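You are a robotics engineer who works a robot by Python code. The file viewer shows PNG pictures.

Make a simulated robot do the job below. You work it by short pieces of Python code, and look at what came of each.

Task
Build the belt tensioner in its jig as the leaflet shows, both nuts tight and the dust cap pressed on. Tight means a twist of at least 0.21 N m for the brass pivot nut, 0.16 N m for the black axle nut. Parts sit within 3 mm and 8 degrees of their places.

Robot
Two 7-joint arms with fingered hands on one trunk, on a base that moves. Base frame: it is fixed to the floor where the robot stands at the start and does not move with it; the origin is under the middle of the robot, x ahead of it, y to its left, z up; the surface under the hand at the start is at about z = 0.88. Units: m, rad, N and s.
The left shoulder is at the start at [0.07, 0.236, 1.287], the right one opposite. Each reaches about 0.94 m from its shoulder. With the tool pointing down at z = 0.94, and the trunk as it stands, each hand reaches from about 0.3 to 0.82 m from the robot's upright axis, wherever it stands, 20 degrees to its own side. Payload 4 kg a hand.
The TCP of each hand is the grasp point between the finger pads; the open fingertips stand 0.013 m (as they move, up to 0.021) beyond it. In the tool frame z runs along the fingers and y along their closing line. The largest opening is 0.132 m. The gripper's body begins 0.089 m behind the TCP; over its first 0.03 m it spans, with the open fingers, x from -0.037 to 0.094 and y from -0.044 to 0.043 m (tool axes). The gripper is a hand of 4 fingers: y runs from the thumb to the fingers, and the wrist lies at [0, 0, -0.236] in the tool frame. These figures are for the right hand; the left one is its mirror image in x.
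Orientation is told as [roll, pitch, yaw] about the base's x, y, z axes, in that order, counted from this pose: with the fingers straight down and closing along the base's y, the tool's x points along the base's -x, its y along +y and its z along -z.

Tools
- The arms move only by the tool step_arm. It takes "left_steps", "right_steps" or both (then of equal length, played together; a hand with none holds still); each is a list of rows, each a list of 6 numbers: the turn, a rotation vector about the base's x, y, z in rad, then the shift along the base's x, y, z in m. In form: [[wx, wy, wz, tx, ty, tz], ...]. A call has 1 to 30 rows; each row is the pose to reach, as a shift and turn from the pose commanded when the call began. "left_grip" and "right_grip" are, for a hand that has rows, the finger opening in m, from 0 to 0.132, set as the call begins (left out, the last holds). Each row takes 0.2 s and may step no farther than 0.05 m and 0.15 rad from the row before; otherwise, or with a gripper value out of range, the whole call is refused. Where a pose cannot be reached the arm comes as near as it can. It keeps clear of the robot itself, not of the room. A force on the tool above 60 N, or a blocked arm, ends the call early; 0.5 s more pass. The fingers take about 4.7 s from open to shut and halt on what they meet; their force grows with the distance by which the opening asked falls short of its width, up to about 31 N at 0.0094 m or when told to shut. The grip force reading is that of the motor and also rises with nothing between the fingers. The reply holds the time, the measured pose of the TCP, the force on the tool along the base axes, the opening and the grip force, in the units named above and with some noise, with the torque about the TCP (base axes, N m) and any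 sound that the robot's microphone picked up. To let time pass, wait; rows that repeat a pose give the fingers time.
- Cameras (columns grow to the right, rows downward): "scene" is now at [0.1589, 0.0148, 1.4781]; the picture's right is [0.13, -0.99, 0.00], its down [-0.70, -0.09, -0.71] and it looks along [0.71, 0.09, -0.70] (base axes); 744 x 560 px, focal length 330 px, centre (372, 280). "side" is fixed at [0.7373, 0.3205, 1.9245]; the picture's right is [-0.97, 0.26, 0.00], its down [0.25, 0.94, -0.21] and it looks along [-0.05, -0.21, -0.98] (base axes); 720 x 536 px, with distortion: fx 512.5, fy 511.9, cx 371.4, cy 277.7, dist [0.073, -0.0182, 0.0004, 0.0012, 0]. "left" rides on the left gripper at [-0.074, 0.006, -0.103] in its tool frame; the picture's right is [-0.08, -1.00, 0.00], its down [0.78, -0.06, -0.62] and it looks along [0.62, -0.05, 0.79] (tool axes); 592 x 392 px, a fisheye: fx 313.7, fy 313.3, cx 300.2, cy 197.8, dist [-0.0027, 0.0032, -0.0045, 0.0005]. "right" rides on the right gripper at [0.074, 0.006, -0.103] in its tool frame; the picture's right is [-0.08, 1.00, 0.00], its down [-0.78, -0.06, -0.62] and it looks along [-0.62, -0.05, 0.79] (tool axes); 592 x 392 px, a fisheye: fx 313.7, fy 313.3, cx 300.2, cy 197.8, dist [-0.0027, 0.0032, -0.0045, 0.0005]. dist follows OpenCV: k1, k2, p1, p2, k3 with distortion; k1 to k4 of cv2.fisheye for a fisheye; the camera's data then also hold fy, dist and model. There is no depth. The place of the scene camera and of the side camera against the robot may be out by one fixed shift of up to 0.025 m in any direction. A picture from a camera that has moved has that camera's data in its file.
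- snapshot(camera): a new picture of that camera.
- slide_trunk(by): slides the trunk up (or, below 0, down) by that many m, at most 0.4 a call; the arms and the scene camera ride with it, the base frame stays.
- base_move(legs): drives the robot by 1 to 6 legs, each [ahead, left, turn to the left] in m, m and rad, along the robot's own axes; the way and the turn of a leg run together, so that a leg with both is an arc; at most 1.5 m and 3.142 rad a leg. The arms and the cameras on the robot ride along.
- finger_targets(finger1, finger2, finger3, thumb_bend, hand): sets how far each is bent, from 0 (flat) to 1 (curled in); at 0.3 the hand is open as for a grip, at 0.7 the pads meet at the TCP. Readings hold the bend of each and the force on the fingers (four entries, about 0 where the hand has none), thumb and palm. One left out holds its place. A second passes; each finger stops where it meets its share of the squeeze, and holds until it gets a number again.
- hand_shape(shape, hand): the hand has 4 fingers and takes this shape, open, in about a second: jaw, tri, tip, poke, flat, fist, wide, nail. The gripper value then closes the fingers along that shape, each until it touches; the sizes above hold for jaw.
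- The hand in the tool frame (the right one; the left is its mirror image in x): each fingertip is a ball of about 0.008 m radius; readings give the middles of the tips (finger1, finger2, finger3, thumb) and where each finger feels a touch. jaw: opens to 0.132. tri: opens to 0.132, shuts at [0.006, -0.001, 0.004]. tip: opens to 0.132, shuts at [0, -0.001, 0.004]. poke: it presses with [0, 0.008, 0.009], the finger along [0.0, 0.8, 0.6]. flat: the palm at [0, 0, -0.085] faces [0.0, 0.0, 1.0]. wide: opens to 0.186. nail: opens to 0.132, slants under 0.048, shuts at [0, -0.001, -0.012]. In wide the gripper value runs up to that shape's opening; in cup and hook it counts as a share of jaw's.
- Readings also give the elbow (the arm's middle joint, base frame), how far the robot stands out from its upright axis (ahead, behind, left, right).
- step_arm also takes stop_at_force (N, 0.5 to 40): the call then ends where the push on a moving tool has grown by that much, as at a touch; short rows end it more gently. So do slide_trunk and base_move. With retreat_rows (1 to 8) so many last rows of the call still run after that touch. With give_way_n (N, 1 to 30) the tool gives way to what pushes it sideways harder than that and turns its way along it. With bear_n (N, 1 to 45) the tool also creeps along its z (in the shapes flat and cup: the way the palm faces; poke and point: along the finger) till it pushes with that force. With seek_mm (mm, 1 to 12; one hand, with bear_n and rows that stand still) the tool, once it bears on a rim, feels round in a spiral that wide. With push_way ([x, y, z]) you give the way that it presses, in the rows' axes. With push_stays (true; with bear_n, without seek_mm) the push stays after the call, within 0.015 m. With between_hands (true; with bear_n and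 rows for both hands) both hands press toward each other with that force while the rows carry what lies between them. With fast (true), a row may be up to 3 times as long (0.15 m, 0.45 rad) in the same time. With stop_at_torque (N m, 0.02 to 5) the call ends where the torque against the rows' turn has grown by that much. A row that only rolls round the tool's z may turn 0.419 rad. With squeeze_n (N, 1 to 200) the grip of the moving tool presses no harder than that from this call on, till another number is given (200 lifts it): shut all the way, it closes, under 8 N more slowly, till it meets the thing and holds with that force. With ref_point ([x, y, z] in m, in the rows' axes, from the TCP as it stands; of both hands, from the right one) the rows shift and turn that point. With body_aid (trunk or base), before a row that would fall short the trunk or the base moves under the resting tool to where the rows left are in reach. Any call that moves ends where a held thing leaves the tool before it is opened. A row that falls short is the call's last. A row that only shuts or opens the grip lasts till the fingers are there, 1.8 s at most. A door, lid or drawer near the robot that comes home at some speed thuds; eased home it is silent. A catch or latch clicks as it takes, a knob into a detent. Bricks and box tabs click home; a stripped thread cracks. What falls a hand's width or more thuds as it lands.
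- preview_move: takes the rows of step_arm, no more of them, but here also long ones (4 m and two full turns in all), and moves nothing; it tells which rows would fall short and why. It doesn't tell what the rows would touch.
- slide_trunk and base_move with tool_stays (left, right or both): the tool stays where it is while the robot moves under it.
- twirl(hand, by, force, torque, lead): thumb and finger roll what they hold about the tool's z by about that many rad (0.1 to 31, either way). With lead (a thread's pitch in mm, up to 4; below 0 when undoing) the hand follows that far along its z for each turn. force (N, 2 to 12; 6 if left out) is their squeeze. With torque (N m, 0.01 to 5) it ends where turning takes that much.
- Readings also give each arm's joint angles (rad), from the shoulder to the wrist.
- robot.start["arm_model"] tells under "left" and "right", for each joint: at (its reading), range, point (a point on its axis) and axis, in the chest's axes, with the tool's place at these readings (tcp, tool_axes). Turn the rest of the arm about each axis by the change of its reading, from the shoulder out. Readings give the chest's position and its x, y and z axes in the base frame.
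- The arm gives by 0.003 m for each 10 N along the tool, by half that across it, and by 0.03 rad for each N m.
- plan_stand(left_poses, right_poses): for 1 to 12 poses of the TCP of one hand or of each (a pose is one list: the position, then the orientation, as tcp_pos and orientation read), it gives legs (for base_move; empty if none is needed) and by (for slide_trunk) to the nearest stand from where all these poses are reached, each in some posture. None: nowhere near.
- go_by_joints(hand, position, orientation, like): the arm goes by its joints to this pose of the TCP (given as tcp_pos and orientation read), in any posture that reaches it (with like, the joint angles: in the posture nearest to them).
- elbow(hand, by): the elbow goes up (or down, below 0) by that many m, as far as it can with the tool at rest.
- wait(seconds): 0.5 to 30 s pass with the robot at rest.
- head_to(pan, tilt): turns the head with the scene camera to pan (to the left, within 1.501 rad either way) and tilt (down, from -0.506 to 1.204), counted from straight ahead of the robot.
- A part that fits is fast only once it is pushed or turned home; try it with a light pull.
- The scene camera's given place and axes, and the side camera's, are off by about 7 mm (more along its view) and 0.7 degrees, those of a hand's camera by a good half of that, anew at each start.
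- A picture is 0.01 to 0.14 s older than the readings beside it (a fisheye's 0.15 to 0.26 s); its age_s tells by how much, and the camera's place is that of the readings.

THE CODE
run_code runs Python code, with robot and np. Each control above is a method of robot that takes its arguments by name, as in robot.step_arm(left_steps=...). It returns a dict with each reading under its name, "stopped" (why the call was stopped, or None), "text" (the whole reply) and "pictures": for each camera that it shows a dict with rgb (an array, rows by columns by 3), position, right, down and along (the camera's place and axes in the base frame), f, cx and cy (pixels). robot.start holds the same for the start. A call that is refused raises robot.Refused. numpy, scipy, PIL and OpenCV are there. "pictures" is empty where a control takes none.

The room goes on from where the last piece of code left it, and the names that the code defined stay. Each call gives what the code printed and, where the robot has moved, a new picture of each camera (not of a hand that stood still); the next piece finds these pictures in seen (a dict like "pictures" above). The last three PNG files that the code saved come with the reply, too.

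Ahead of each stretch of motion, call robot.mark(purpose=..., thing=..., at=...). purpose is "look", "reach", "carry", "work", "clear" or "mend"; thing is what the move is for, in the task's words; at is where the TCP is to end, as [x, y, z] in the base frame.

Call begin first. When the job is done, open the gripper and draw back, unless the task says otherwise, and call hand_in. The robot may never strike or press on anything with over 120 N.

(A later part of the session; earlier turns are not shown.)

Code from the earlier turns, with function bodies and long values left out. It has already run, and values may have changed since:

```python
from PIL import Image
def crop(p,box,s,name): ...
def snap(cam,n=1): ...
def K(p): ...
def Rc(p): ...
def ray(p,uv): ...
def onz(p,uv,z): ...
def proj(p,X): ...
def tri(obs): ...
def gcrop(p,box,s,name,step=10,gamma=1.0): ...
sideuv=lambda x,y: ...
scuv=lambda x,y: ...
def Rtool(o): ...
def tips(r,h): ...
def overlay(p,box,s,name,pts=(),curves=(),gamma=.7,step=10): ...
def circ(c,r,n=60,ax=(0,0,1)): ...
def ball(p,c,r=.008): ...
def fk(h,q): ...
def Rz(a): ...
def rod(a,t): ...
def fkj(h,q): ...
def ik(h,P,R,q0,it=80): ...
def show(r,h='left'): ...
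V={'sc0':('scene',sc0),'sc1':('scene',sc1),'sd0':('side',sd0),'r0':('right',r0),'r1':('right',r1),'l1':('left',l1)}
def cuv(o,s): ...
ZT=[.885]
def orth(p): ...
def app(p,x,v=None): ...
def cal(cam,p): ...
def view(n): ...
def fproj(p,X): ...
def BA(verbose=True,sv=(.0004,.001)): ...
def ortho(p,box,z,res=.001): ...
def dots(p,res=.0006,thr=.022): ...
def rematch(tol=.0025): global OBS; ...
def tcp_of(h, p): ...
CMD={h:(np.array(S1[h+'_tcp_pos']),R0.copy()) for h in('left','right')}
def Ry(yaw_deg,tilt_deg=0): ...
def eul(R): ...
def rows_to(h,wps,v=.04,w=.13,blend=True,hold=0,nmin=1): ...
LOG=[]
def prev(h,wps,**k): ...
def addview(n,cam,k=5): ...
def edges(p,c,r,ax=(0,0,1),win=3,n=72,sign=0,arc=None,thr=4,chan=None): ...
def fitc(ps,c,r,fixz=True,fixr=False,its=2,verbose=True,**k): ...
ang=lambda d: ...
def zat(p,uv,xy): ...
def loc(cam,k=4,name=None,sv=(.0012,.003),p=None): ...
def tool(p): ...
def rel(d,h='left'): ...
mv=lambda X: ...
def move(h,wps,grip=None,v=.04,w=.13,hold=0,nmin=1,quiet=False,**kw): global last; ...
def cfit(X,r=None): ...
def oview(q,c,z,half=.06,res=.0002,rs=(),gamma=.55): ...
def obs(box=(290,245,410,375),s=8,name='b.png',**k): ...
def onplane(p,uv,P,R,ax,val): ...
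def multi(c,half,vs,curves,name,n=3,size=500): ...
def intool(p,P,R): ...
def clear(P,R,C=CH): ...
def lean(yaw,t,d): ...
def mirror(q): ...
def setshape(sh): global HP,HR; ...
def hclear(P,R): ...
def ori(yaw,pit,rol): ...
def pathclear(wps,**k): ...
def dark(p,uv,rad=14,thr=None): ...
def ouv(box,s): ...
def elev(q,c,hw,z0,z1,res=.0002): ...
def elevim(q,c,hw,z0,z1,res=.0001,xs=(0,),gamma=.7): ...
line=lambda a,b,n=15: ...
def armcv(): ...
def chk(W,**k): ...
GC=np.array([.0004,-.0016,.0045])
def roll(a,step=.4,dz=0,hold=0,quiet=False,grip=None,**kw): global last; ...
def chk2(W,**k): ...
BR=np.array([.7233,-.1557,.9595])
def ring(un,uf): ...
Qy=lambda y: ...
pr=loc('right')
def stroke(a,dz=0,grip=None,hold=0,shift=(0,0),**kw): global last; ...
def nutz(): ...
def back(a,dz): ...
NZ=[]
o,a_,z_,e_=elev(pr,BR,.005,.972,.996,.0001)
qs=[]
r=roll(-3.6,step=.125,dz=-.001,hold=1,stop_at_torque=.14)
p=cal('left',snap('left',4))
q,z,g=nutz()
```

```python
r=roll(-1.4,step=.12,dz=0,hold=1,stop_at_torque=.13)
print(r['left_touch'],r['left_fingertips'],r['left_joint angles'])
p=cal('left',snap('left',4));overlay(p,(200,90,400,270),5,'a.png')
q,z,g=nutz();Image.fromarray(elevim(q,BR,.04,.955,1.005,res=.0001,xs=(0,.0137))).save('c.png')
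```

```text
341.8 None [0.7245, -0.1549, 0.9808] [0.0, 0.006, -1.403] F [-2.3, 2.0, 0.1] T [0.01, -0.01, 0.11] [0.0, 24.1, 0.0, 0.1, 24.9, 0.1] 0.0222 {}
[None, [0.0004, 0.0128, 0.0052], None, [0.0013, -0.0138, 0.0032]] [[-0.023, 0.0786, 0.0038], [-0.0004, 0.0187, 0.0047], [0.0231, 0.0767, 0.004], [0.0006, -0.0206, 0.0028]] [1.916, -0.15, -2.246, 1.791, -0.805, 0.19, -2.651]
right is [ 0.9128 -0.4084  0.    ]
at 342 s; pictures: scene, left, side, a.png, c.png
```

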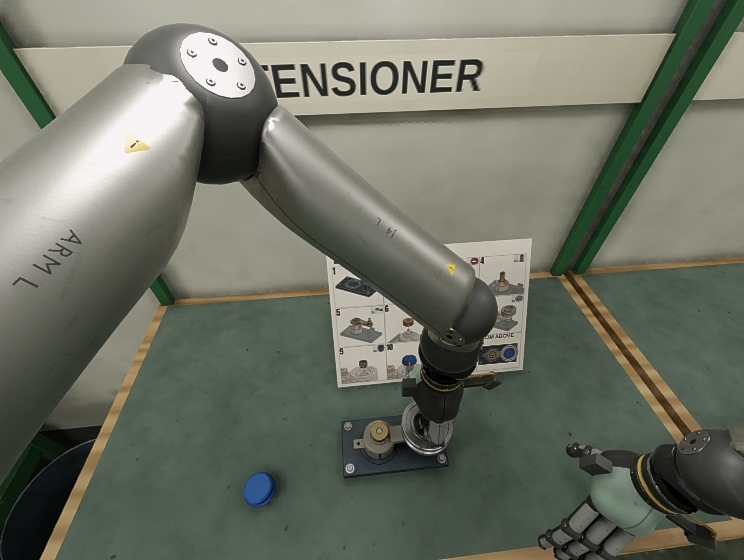

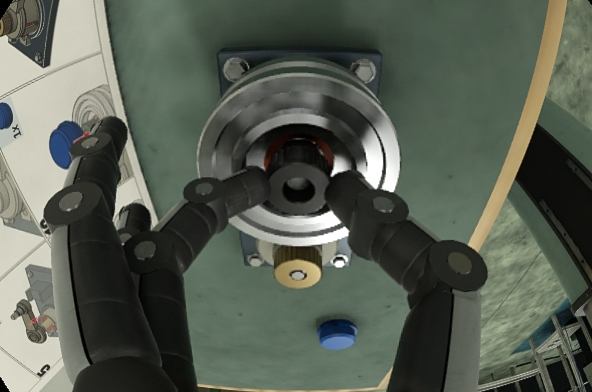

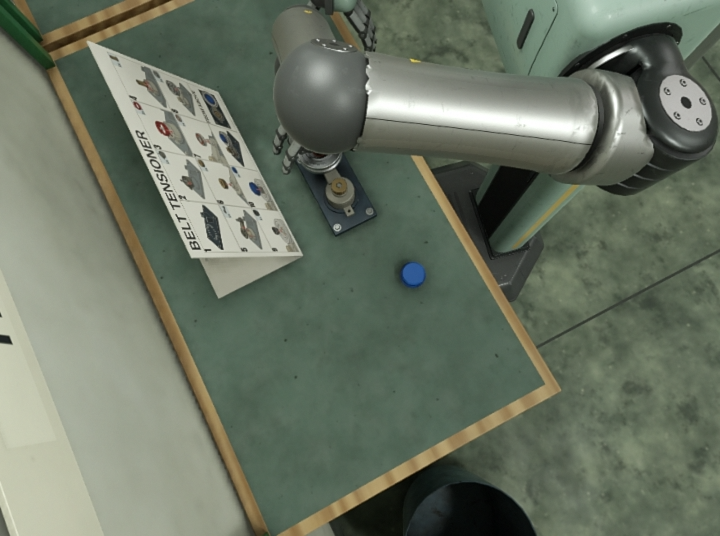

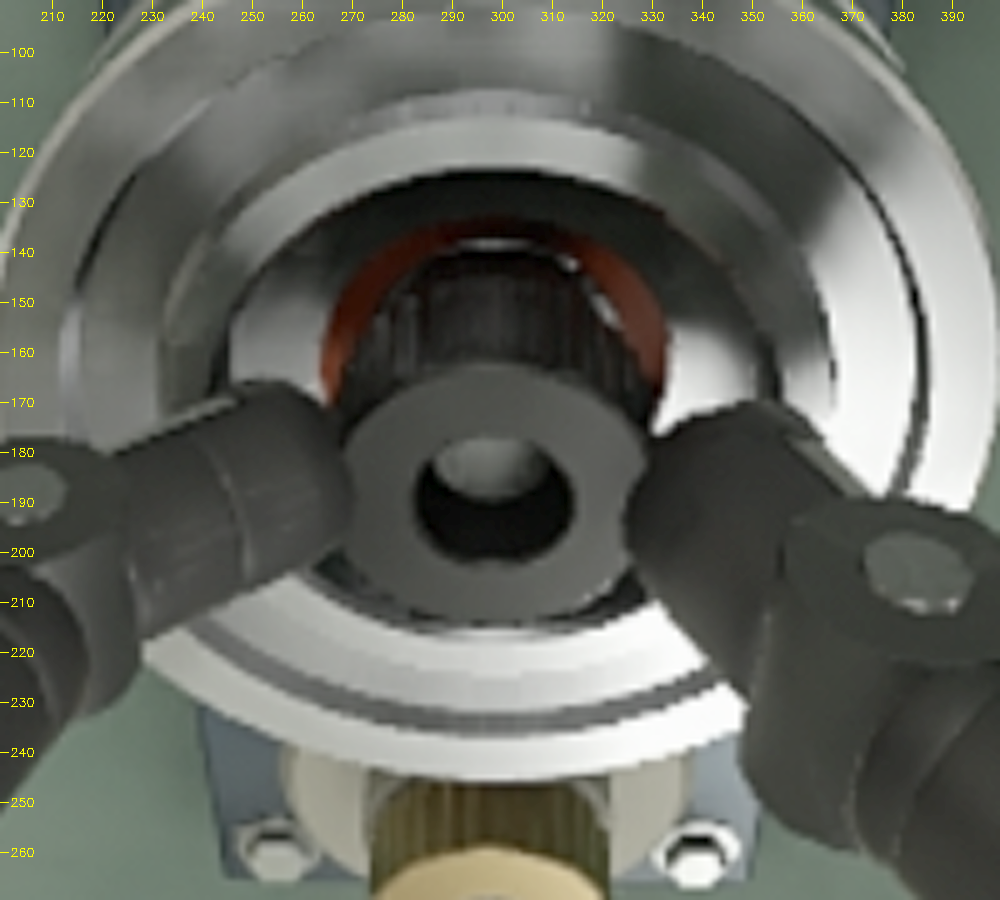

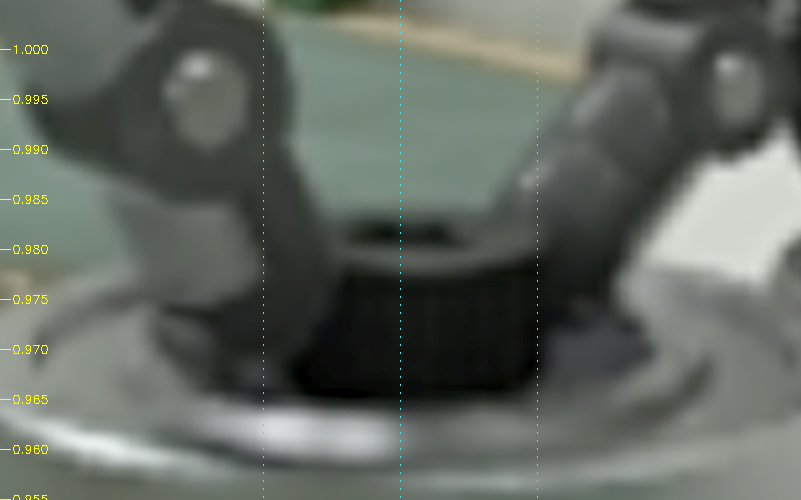

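```python
print(r["left joints allow a turn about the tool's z of"])
r=roll(-.15,step=.025,hold=2,grip=0.0)
print(r['left_touch'],r['left_fingertips'],r['left_joint angles'],r["left joints allow a turn about the tool's z of"])
s=robot.snapshot(camera='left');print([k for k in s.keys()][:12])
```

```text
[0.524, -5.934]
343.5 None [0.724, -0.1551, 0.9808] [-0.001, -0.001, -1.553] F [-0.6, 1.3, -0.6] T [0.03, -0.01, 0.2] [0.0, 29.5, 0.1, 0.1, 30.3, 0.0] 0.0222 {}
[None, [-0.0007, 0.0127, 0.0048], None, [0.0012, -0.0134, 0.0023]] [[-0.023, 0.0786, 0.0038], [-0.0004, 0.0187, 0.0047], [0.0231, 0.0767, 0.004], [-0.0004, -0.0202, 0.0033]] [1.932, -0.157, -2.265, 1.799, -0.77, 0.194, -2.787] [0.349, -5.934]
['stopped', 'text', 'taken', 'pictures']
at 344 s; pictures: scene, left, side
```

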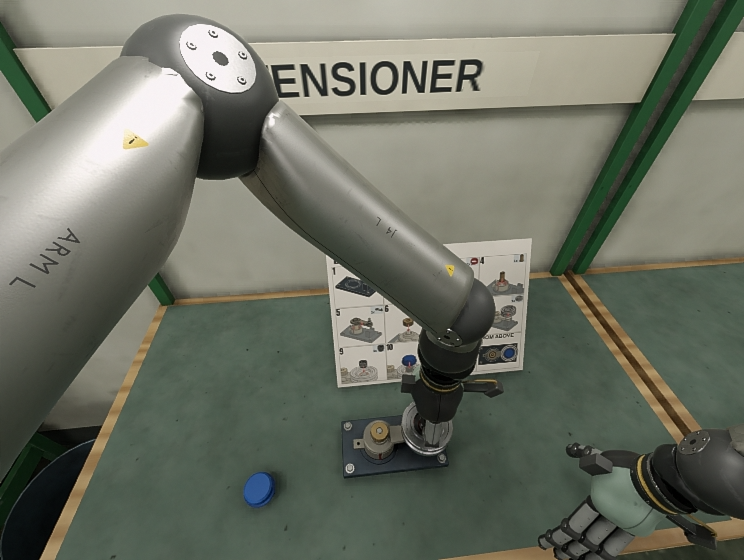

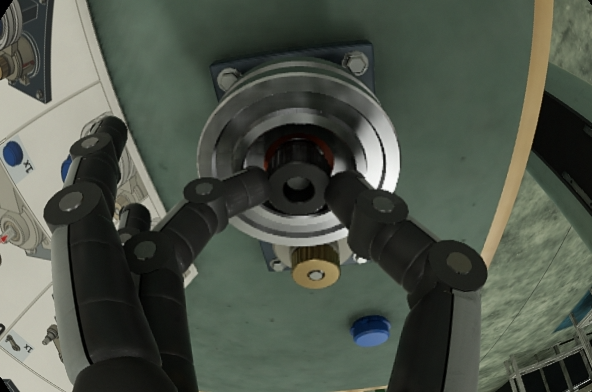

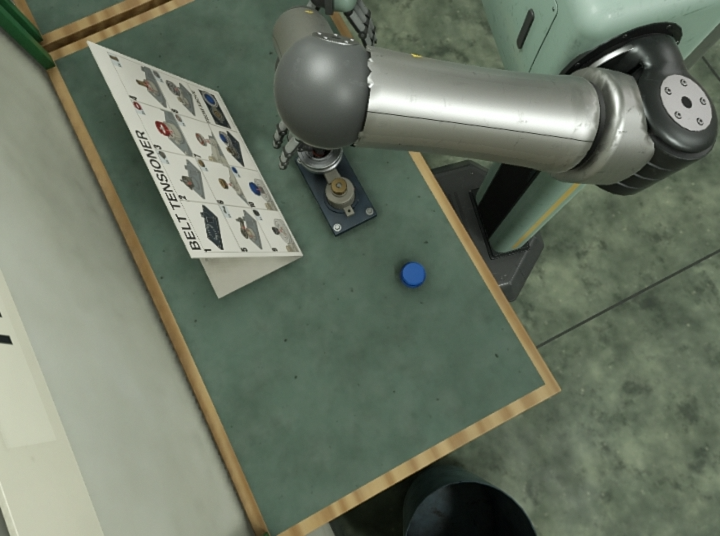

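```python
r=roll(-.10,step=.025,hold=2)
print(r['left_touch'],r['left_fingertips'],r['left_joint angles'],r["left joints allow a turn about the tool's z of"])
print([l for l in r['text'].split('\n') if not l.startswith(('left','right'))])
CP=np.array([.6036,.128,.906])
for n in V:
    q=view(n);u=fproj(q,CP)[0];print(n,u.round(),np.linalg.norm(q['position']-CP).round(3),end=' | ')
multi(CP-[0,0,.01],.035,['l11','l12','l1','sd1','l4','r4'],[circ(CP,.025,36),circ(np.r_[CP[:2],ZT[0]],.0235,36)],'b.png')
```

```text
344.9 None [0.7236, -0.1548, 0.9805] [-0.004, 0.003, -1.655] F [0.7, 3.3, -0.1] T [-0.01, -0.02, 0.04] [0.0, 28.6, 0.0, 0.1, 28.3, 0.0] 0.0222 {}
[None, [-0.0012, 0.013, 0.0046], None, [-0.001, -0.0144, 0.003]] [[-0.023, 0.0786, 0.0038], [-0.0004, 0.0187, 0.0047], [0.0231, 0.0767, 0.004], [-0.0004, -0.0202, 0.0033]] [1.944, -0.168, -2.278, 1.801, -0.752, 0.202, -2.88] [0.175, -6.109]
['time_s: 344.9', 'trunk travel left (down, up): [-0.866, 0.074]', 'robot x, y, heading: [0.3124, -0.0996, -0.0]', 'stands out: [0.503, 0.288, 0.3, 0.646]', 'chest position: [0.3141, -0.1003, 1.3863]', 'chest axes: [[1.0, 0.0017, -0.0031], [-0.0017, 1.0, 0.0013], [0.0031, -0.0013, 1.0]]', 'head pan, tilt: [0.129, 0.775]']
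sc0 [343. 317.] 0.722 | sc1 [258. 488.] 0.707 | sd0 [413. 273.] 1.045 | r0 [466. 139.] 0.497 | r1 [504. -53.] 0.599 | l1 [384. 129.] 0.5 | l2 [206. 327.] 0.421 | r2 [434. 311.] 0.601 | l4 [ 80. 210.] 0.27 | r3 [434. 311.] 0.602 | lg [ 69. 323.] 0.32 | l7 [-34. 182.] 0.319 | l8 [621. -14.] 0.236 | l10 [215. 380.] 0.402 | l11 [269. 369.] 0.327 | l12 [262. 312.] 0.219 | sd1 [413. 273.] 1.045 | sc2 [257. 487.] 0.708 | l13 [ 116. -298.] 0.415 | l14 [  98. -308.] 0.405 | l15 [  98. -308.] 0.405 | l16 [-43. 185.] 0.322 | r4 [434. 311.] 0.601 | l17 [-60. 205.] 0.312 |
at 345 s; pictures: scene, left, side, b.png
```

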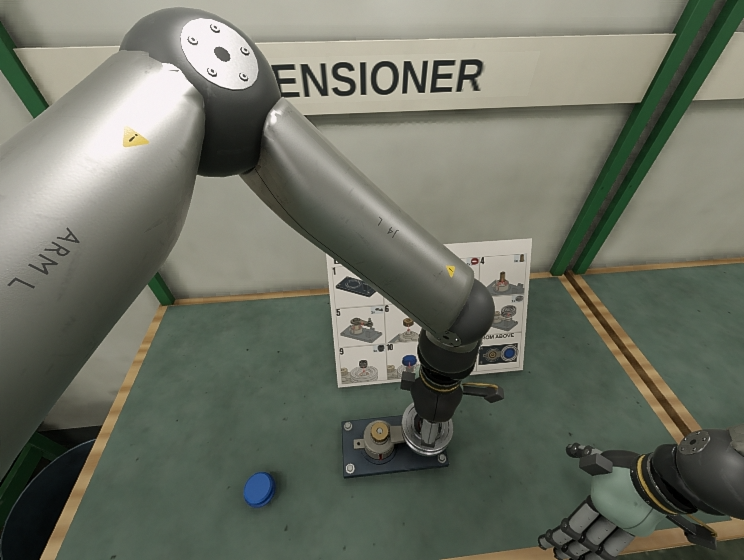

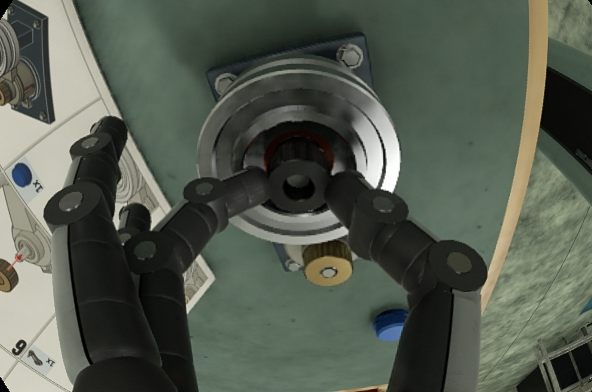

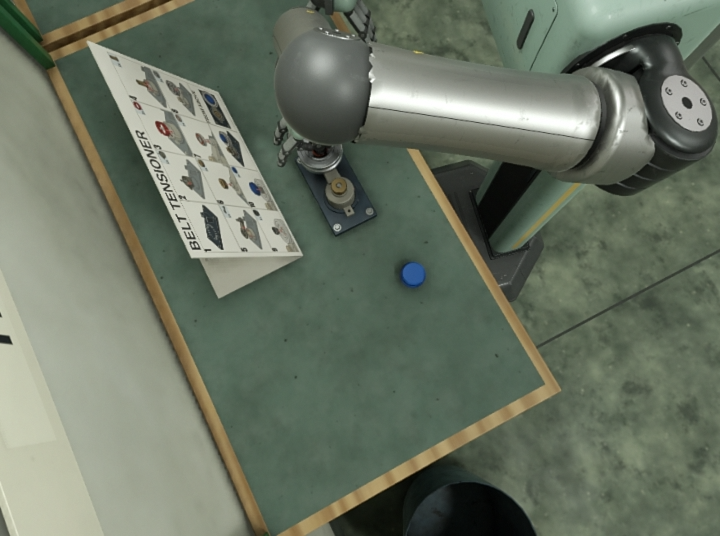

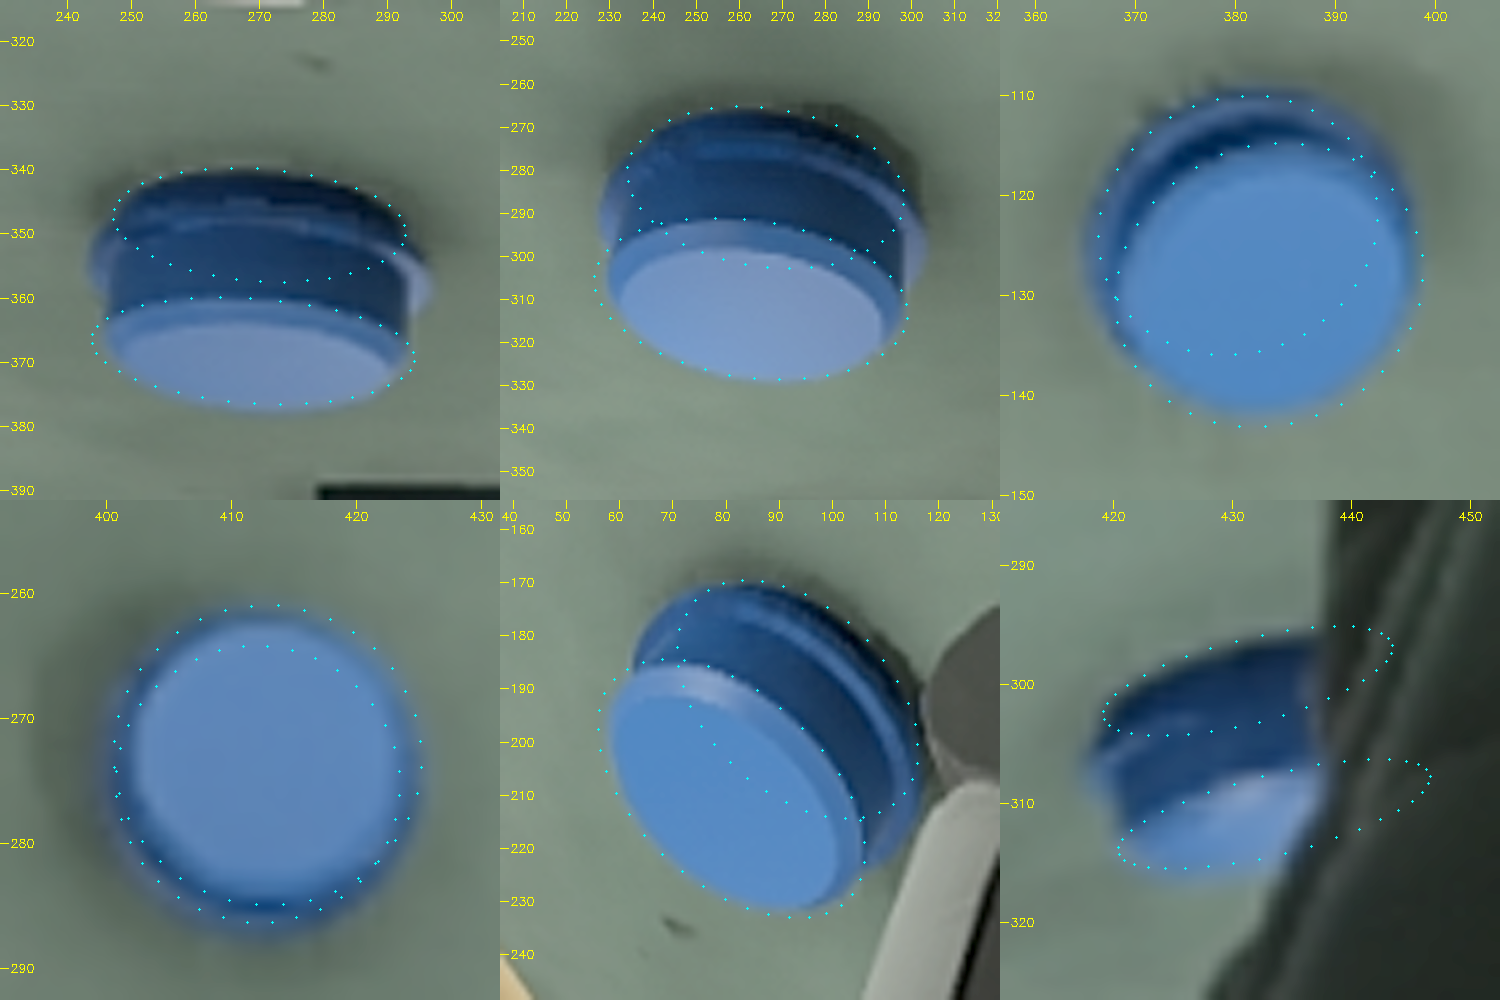

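```python
ks=set()
for r_ in LOG: ks|=set(r_.keys())
print(ks)
print(r['text'][:900])
p2=cal('left',snap('left',8))
a=gcrop(p,(250,125,350,225),7,None,gamma=.45);b=gcrop(p2,(250,125,350,225),7,None,gamma=.45)
Image.fromarray(np.concatenate([a,b],1)).save('a.png')
q2,z,g=nutz();Image.fromarray(np.concatenate([elevim(x,BR,.04,.95,1.005,res=.0001,xs=(0,.0137),gamma=.5) for x in (q,q2)],1)).save('c.png')
```

```text
{'left_fingertips', 'left_finger forces', 'stopped in row 7 (left hand)', 'left_shape', 'left_touch', 'right_contact_force', 'pictures', 'left_gripper_force', 'right_mean force', 'right_finger forces', 'left_joint angles', 'left_mean force', 'left_wrist_torque', 'right_joint angles', 'left_tcp_pos', 'left_contact_force', 'chest position', 'stands out', "right joints allow a turn about the tool's z of", 'right_elbow', 'stopped in row 10 (left hand)', 'stopped in row 8 (left hand)', 'right_fingertips', 'stopped in row 4 (left hand)', 'right_orientation', 'right_gripper_force', 'text', 'right_bend', 'time_s', 'right_wrist_torque', 'stopped in row 3 (left hand)', 'left_orientation', 'trunk travel left (down, up)', 'stopped in row 14 (left hand)', 'left_elbow', 'chest axes', 'stopped in row 11 (left hand)', 'stopped in row 6 (left hand)', 'right_shape', 'right_finger_gap', "left joints allow a turn about the tool's z of", 'left_finger_gap', 'robot x, y, heading', 'right_tcp_pos', 'left_bend', 'stopped', 'head pan, tilt'}
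time_s: 344.9
left_tcp_pos: [0.7236, -0.1548, 0.9805]
left_orientation: [-0.004, 0.003, -1.655]
left_contact_force: [0.7, 3.3, -0.1]
left_mean force: [-0.37, 2.67, 0.05]
left_wrist_torque: [-0.01, -0.02, 0.04]
left_finger_gap: 0.0222
left_gripper_force: 31.0
left_shape: tip
left_bend: [0.26, 0.64, 0.27, 0.63]
left_finger forces: [0.0, 28.6, 0.0, 0.1, 28.3, 0.0]
left_fingertips: [[-0.023, 0.0786, 0.0038], [-0.0004, 0.0187, 0.0047], [0.0231, 0.0767, 0.004], [-0.0004, -0.0202, 0.0033]]
left_touch: [-, [-0.0012, 0.013, 0.0046], -, [-0.001, -0.0144, 0.003]]
left_joint angles: [1.944, -0.168, -2.278, 1.801, -0.752, 0.202, -2.88]
left_elbow: [0.705, 0.0551, 1.4894]
right_tcp_pos: [0.6345, -0.3667, 0.9757]
right_orientation: [-0.001, -0.241, 1.186]
right_contact_force: [0.0, -0.4, 0.4]
right_mean force: [0.05, 0.17, -0.4]
right_wrist_torque: [0.0, -0.01, 0.0]
right_finger_gap: 0.1317
right_gripp
right is [-0.8951 -0.4459  0.    ]
right is [ 0.9128 -0.4084  0.    ]
at 345 s; pictures: a.png, c.png
```

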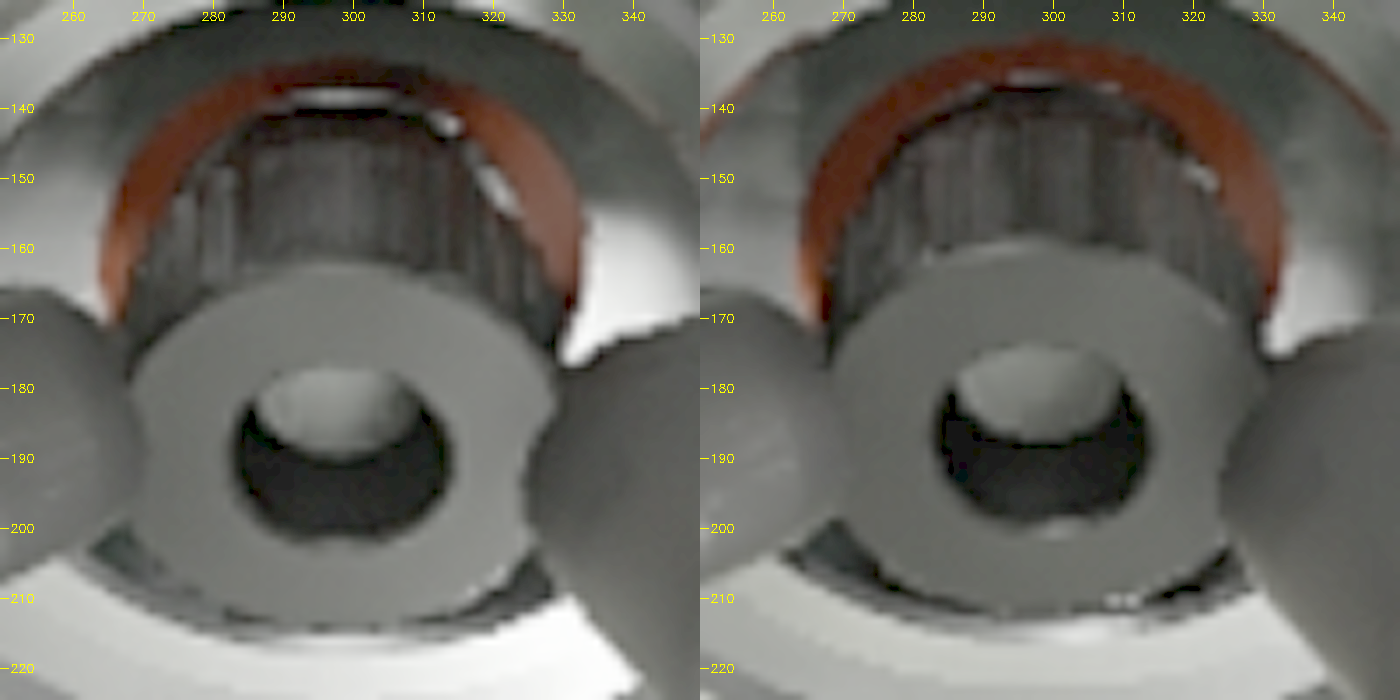

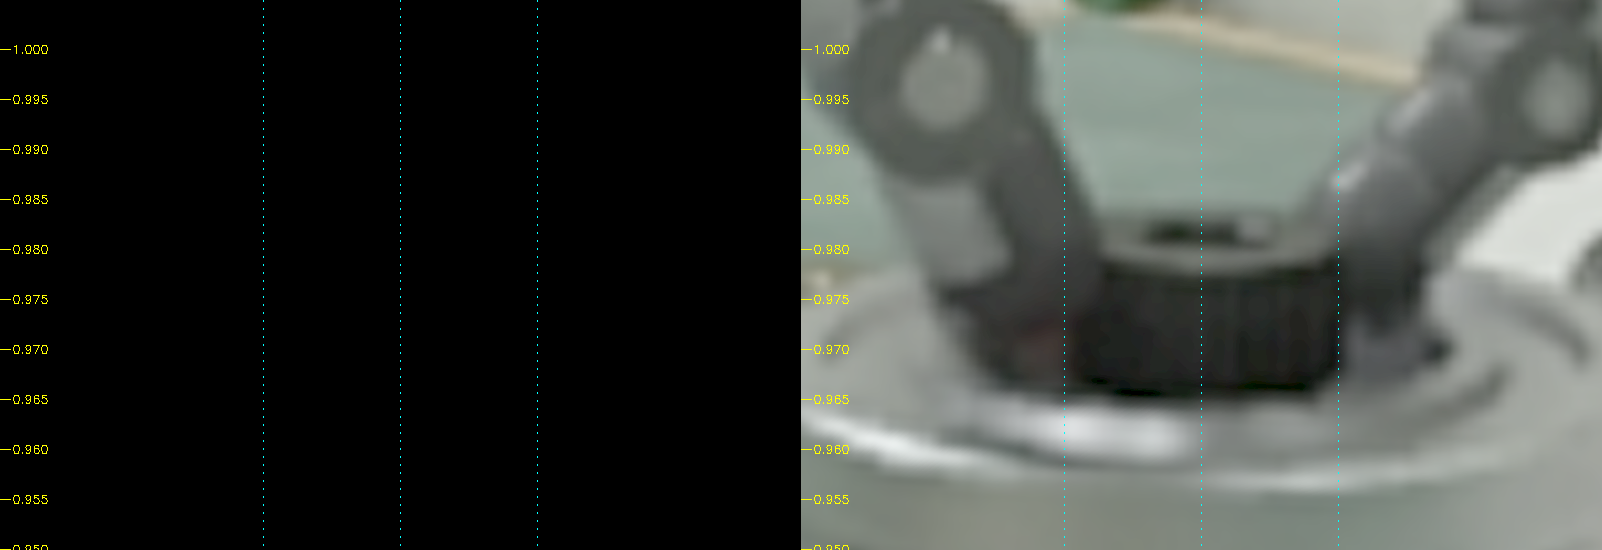

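```python
r=stroke(2.7,0,grip=.034,hold=2)
p=loc('left');P,R=tool(p);print(P,eul(R),'gc',P+R@GC,CMD['left'][0])
n1=fitc([p],np.r_[BR[:2],.9812],.0064,sign=1,win=4,arc=[(-180,-70),(70,180)],fixr=True)
b3=fitc([p],np.r_[BR[:2],.971],.0383,sign=0,arc=[(-70,70),(150,180),(-180,-150)],win=3)
overlay(p,(200,90,400,270),5,'a.png',curves=[circ(n1[:3],.0137,36),circ(n1[:3],.0064,24),circ(b3[:3],b3[3],48)],gamma=.55)
q2,z,g=nutz();Image.fromarray(elevim(q2,BR,.04,.95,1.005,res=.00008,xs=(0,.0137),gamma=.5)).save('c.png')
```

```text
348.2 None [0.7243, -0.1557, 0.9828] [0.001, -0.002, 1.042] F [-0.4, -0.6, 0.0] T [-0.04, 0.0, -0.01] [0.0, 0.0, 0.1, 0.0, 0.4, 0.0] 0.0348 [2.967, -3.491] {}
left dots 15 of 16 off [-0.001  -0.0017 -0.      0.0009 -0.0008  0.004 ] err 0.24
[ 0.7226 -0.1564  0.9826] [0.0003 0.0013 1.0392] gc [ 0.7238 -0.1575  0.9781] [ 0.7243 -0.1548  0.9823]
circle [ 0.723  -0.1572  0.9812  0.0064] n 44 med px 0.12
circle [ 0.7226 -0.1576  0.971   0.0384] n 38 med px 0.22
right is [ 0.9128 -0.4084  0.    ]
at 348 s; pictures: scene, left, side, a.png, c.png
```

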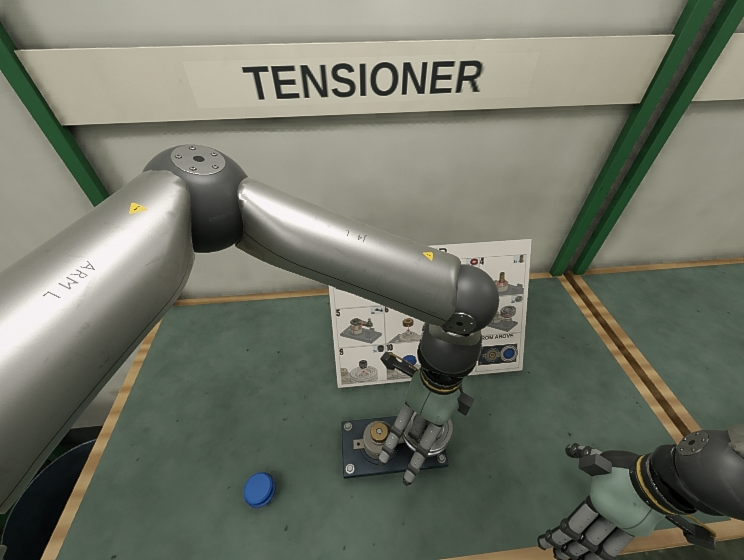

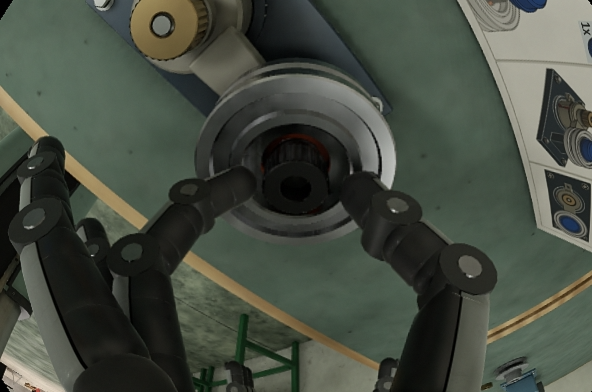

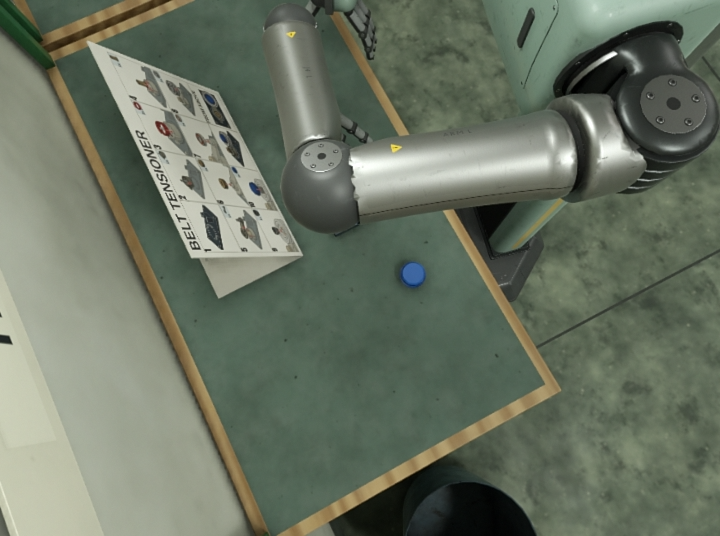

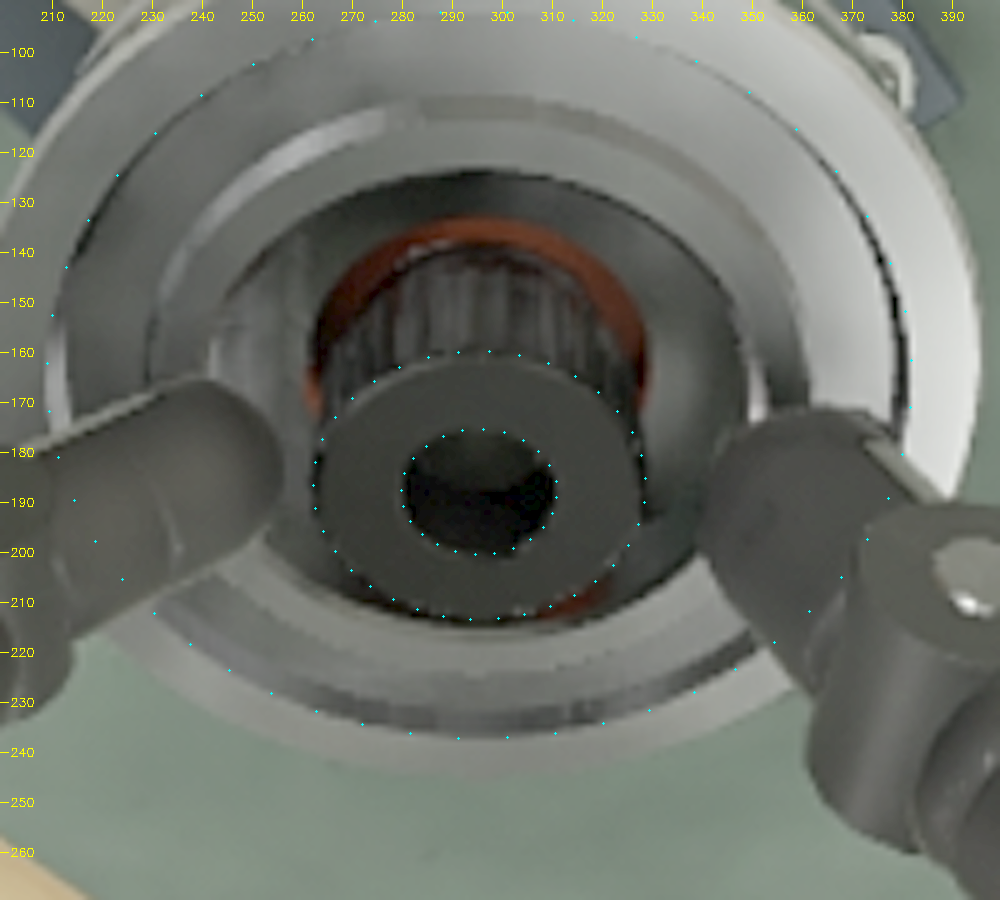

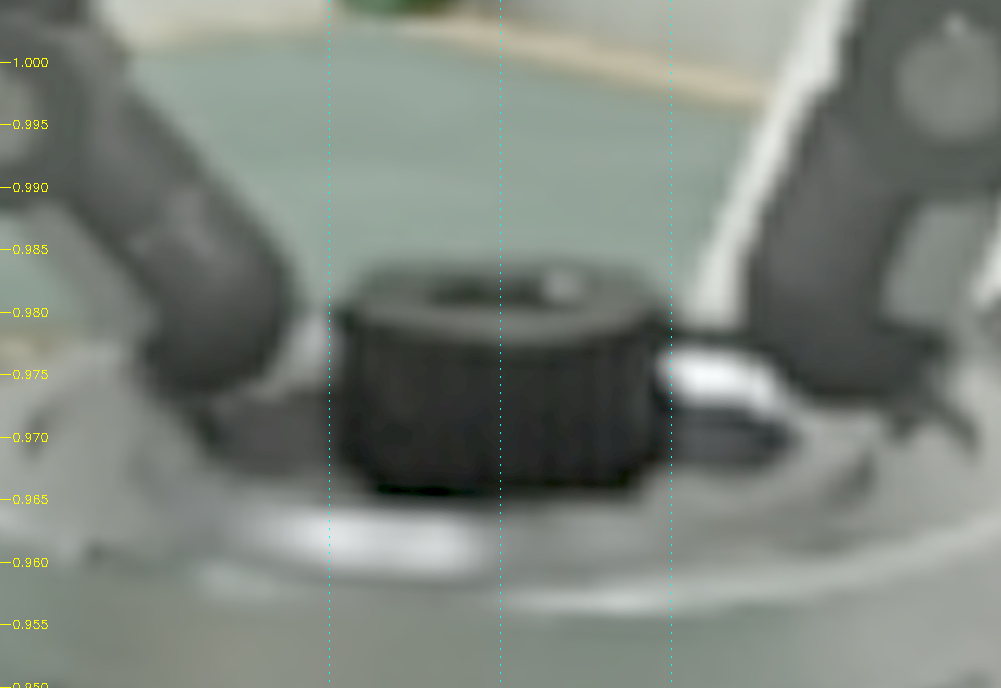

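```python
c0=CMD['left'][0].copy()
rows=[[0.]*6,[0,0,0,-.0005,.0003,-.001],[0,0,0,-.0005,.0003,-.001]]
r=robot.step_arm(left_steps=rows,left_grip=0.0);last=r;LOG.append(r);CMD['left']=(c0+rows[-1][3:],CMD['left'][1]);show(r)
KN=[cal('left',snap('left',8))];TQ=[]
for i in range(6):
    r=roll(-.05,step=.025,hold=1);TQ.append(r['left_wrist_torque'][2]);print('   ',r['left_touch'])
    KN.append(cal('left',snap('left',8)))
    if TQ[-1]>=.22 or (len(TQ)>1 and TQ[-1]<max(TQ)-.08): break
Image.fromarray(np.concatenate([gcrop(x,(255,130,340,170),10,None,gamma=.4) for x in KN],0)).save('a.png')
```

```text
t 350.1 stopped: None
   tcp_pos [0.7234, -0.1555, 0.9822]
   orientation [0.0, -0.001, 1.039]
   contact_force [0.7, 0.6, 1.5]
   wrist_torque [0.03, -0.01, -0.06]
   finger_gap 0.0246
   gripper_force 31.3
   finger forces [0.1, 28.2, 0.0, 0.1, 28.6, 0.0]
   fingertips [[-0.0234, 0.0895, -0.0007], [0.0, 0.0187, 0.0037], [0.0229, 0.0849, 0.0003], [0.0, -0.0189, 0.0019]]
   joint angles [1.625, 0.007, -1.922, 1.735, -1.216, -0.005, -0.387]
  * left_touch [None, [0.0016, 0.0149, 0.0034], None, [-0.0005, -0.0127, 0.0038]]
  * left joints allow a turn about the tool's z of [2.967, -3.491]
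350.9 None [0.7231, -0.1558, 0.9821] [-0.002, 0.001, 0.994] F [2.0, 0.8, 2.7] T [0.04, 0.02, 0.02] [0.0, 27.6, 0.0, 0.1, 27.9, 0.1] 0.0246 {}
    [None, [0.0006, 0.0152, 0.0037], None, [-0.0009, -0.013, 0.0029]]
351.7 None [0.723, -0.1559, 0.9822] [0.003, 0.002, 0.946] F [1.0, 0.7, 1.6] T [-0.03, -0.01, 0.11] [0.1, 27.0, 0.1, 0.0, 28.4, 0.0] 0.0246 {}
    [None, [-0.0002, 0.0154, 0.0038], None, [0.0004, -0.0127, 0.0032]]
352.4 None [0.7231, -0.1558, 0.9822] [0.004, 0.0, 0.897] F [1.3, 0.1, 1.4] T [-0.01, -0.06, 0.19] [0.0, 27.4, 0.1, 0.0, 28.5, 0.1] 0.0245 {}
    [None, [0.0001, 0.0149, 0.0031], None, [-0.0001, -0.0129, 0.0033]]
353.1 None [0.7225, -0.1568, 0.982] [-0.005, -0.004, 0.853] F [2.4, -0.5, 4.4] T [-0.03, -0.05, 0.23] [0.0, 27.4, 0.1, 0.0, 29.6, 0.0] 0.0246 {}
    [None, [-0.0004, 0.0158, 0.0039], None, [0.0001, -0.0136, 0.0036]]
at 353 s; pictures: scene, left, side, a.png
```

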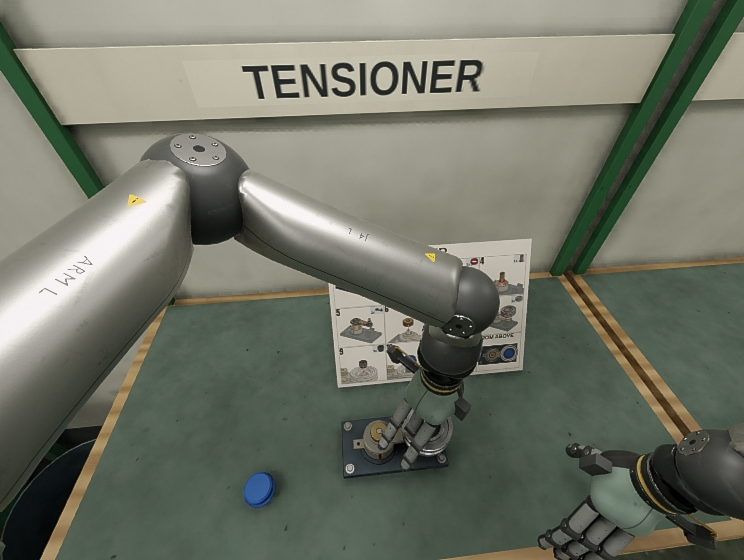

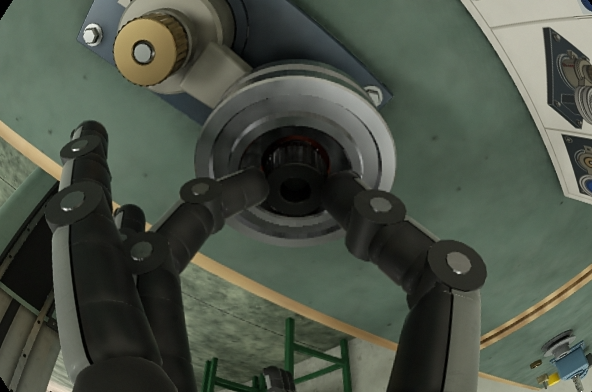

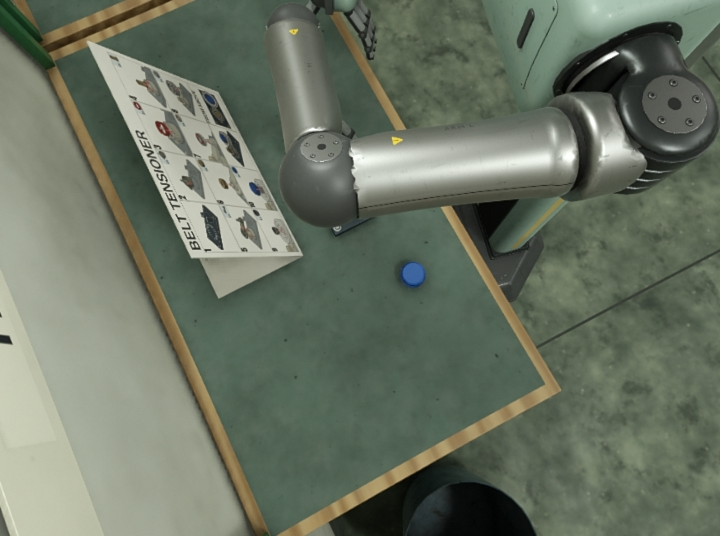

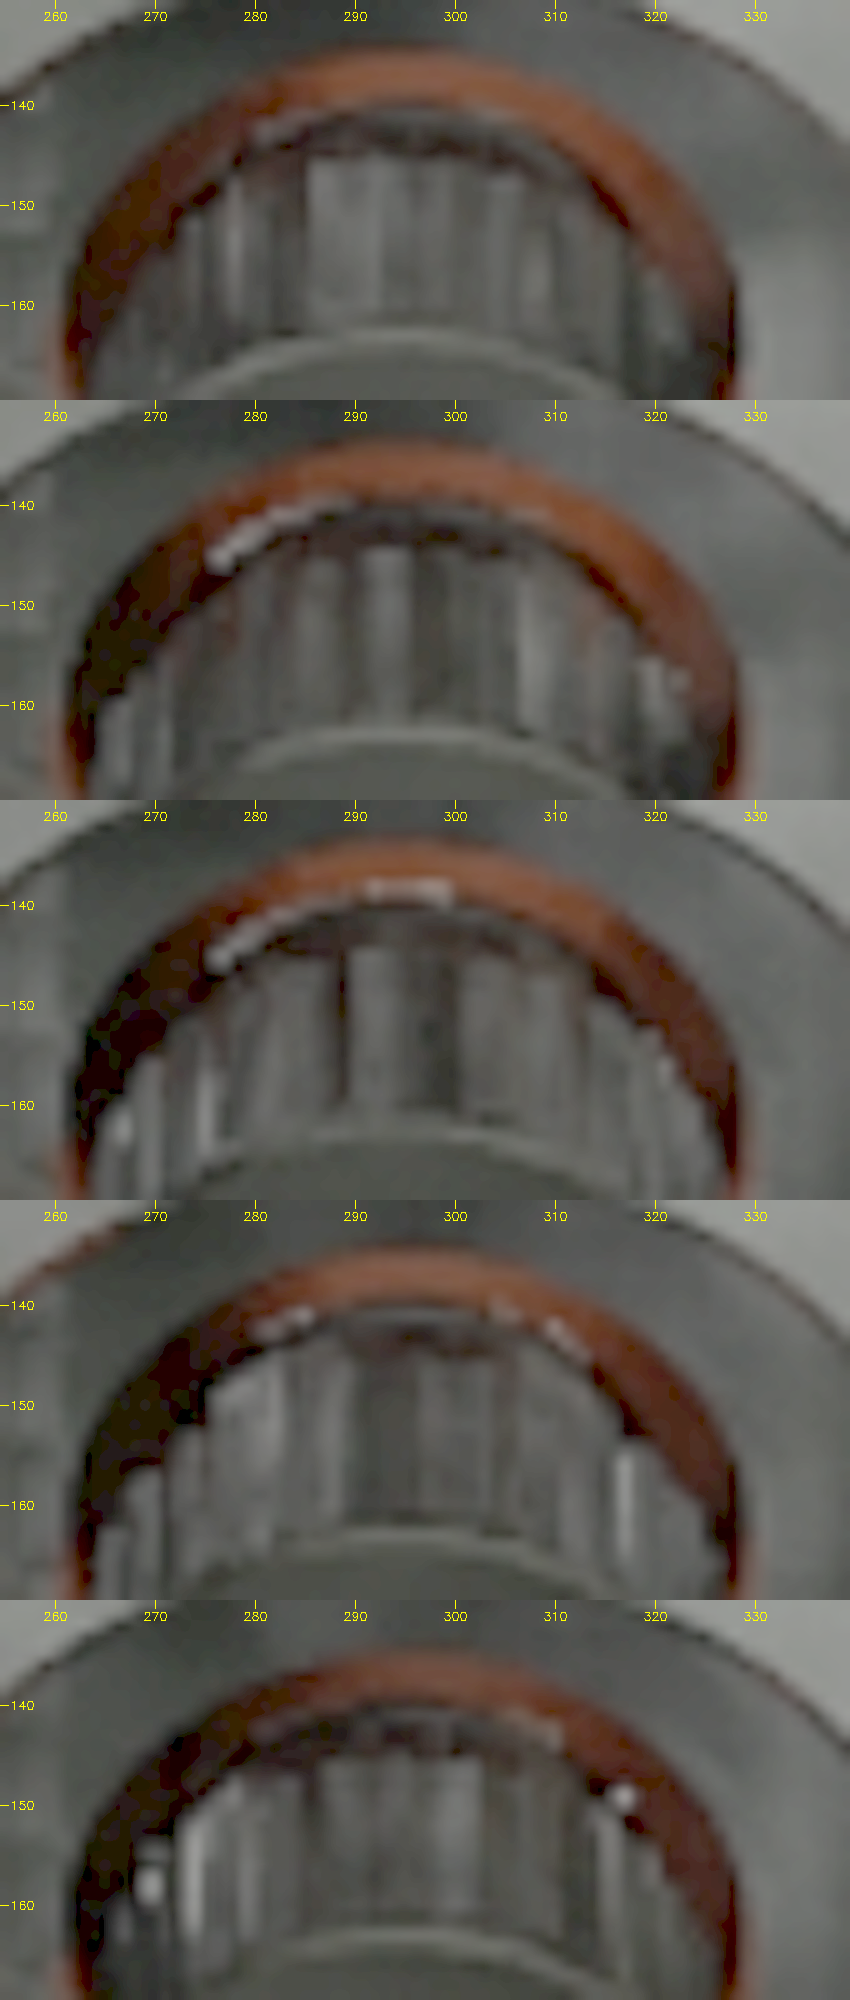

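```python
q2,z,g=nutz();Image.fromarray(elevim(q2,BR,.04,.95,1.005,res=.00008,xs=(0,.0137),gamma=.5)).save('c.png')
r=roll(-.03,step=.015,hold=2);TQ.append(r['left_wrist_torque'][2]);print('   ',r['left_touch'],r['left_fingertips'],r['left_mean force'])
print([l for l in r['text'].split('\n') if not l.startswith(('left','right'))])
p=cal('left',snap('left',6));overlay(p,(200,90,400,270),5,'a.png',gamma=.5)
```

```text
right is [ 0.9128 -0.4084  0.    ]
354.0 None [0.7225, -0.157, 0.9823] [-0.004, -0.002, 0.822] F [0.4, 0.0, 2.9] T [-0.04, -0.07, 0.22] [0.0, 28.2, 0.1, 0.1, 29.4, 0.0] 0.0247 {}
    [None, [0.0003, 0.0144, 0.0035], None, [0.0, -0.0132, 0.0037]] [[-0.0229, 0.0865, -0.0005], [0.0, 0.0187, 0.0037], [0.0227, 0.0812, 0.003], [0.0, -0.0189, 0.0019]] [1.05, -0.76, 3.64]
['time_s: 354.0', 'trunk travel left (down, up): [-0.866, 0.074]', 'robot x, y, heading: [0.3124, -0.0996, -0.0]', 'stands out: [0.483, 0.288, 0.3, 0.647]', 'chest position: [0.3134, -0.1005, 1.3856]', 'chest axes: [[1.0, 0.0017, -0.0028], [-0.0017, 1.0, 0.0018], [0.0028, -0.0018, 1.0]]', 'head pan, tilt: [0.129, 0.775]']
at 354 s; pictures: scene, side, c.png, a.png
```

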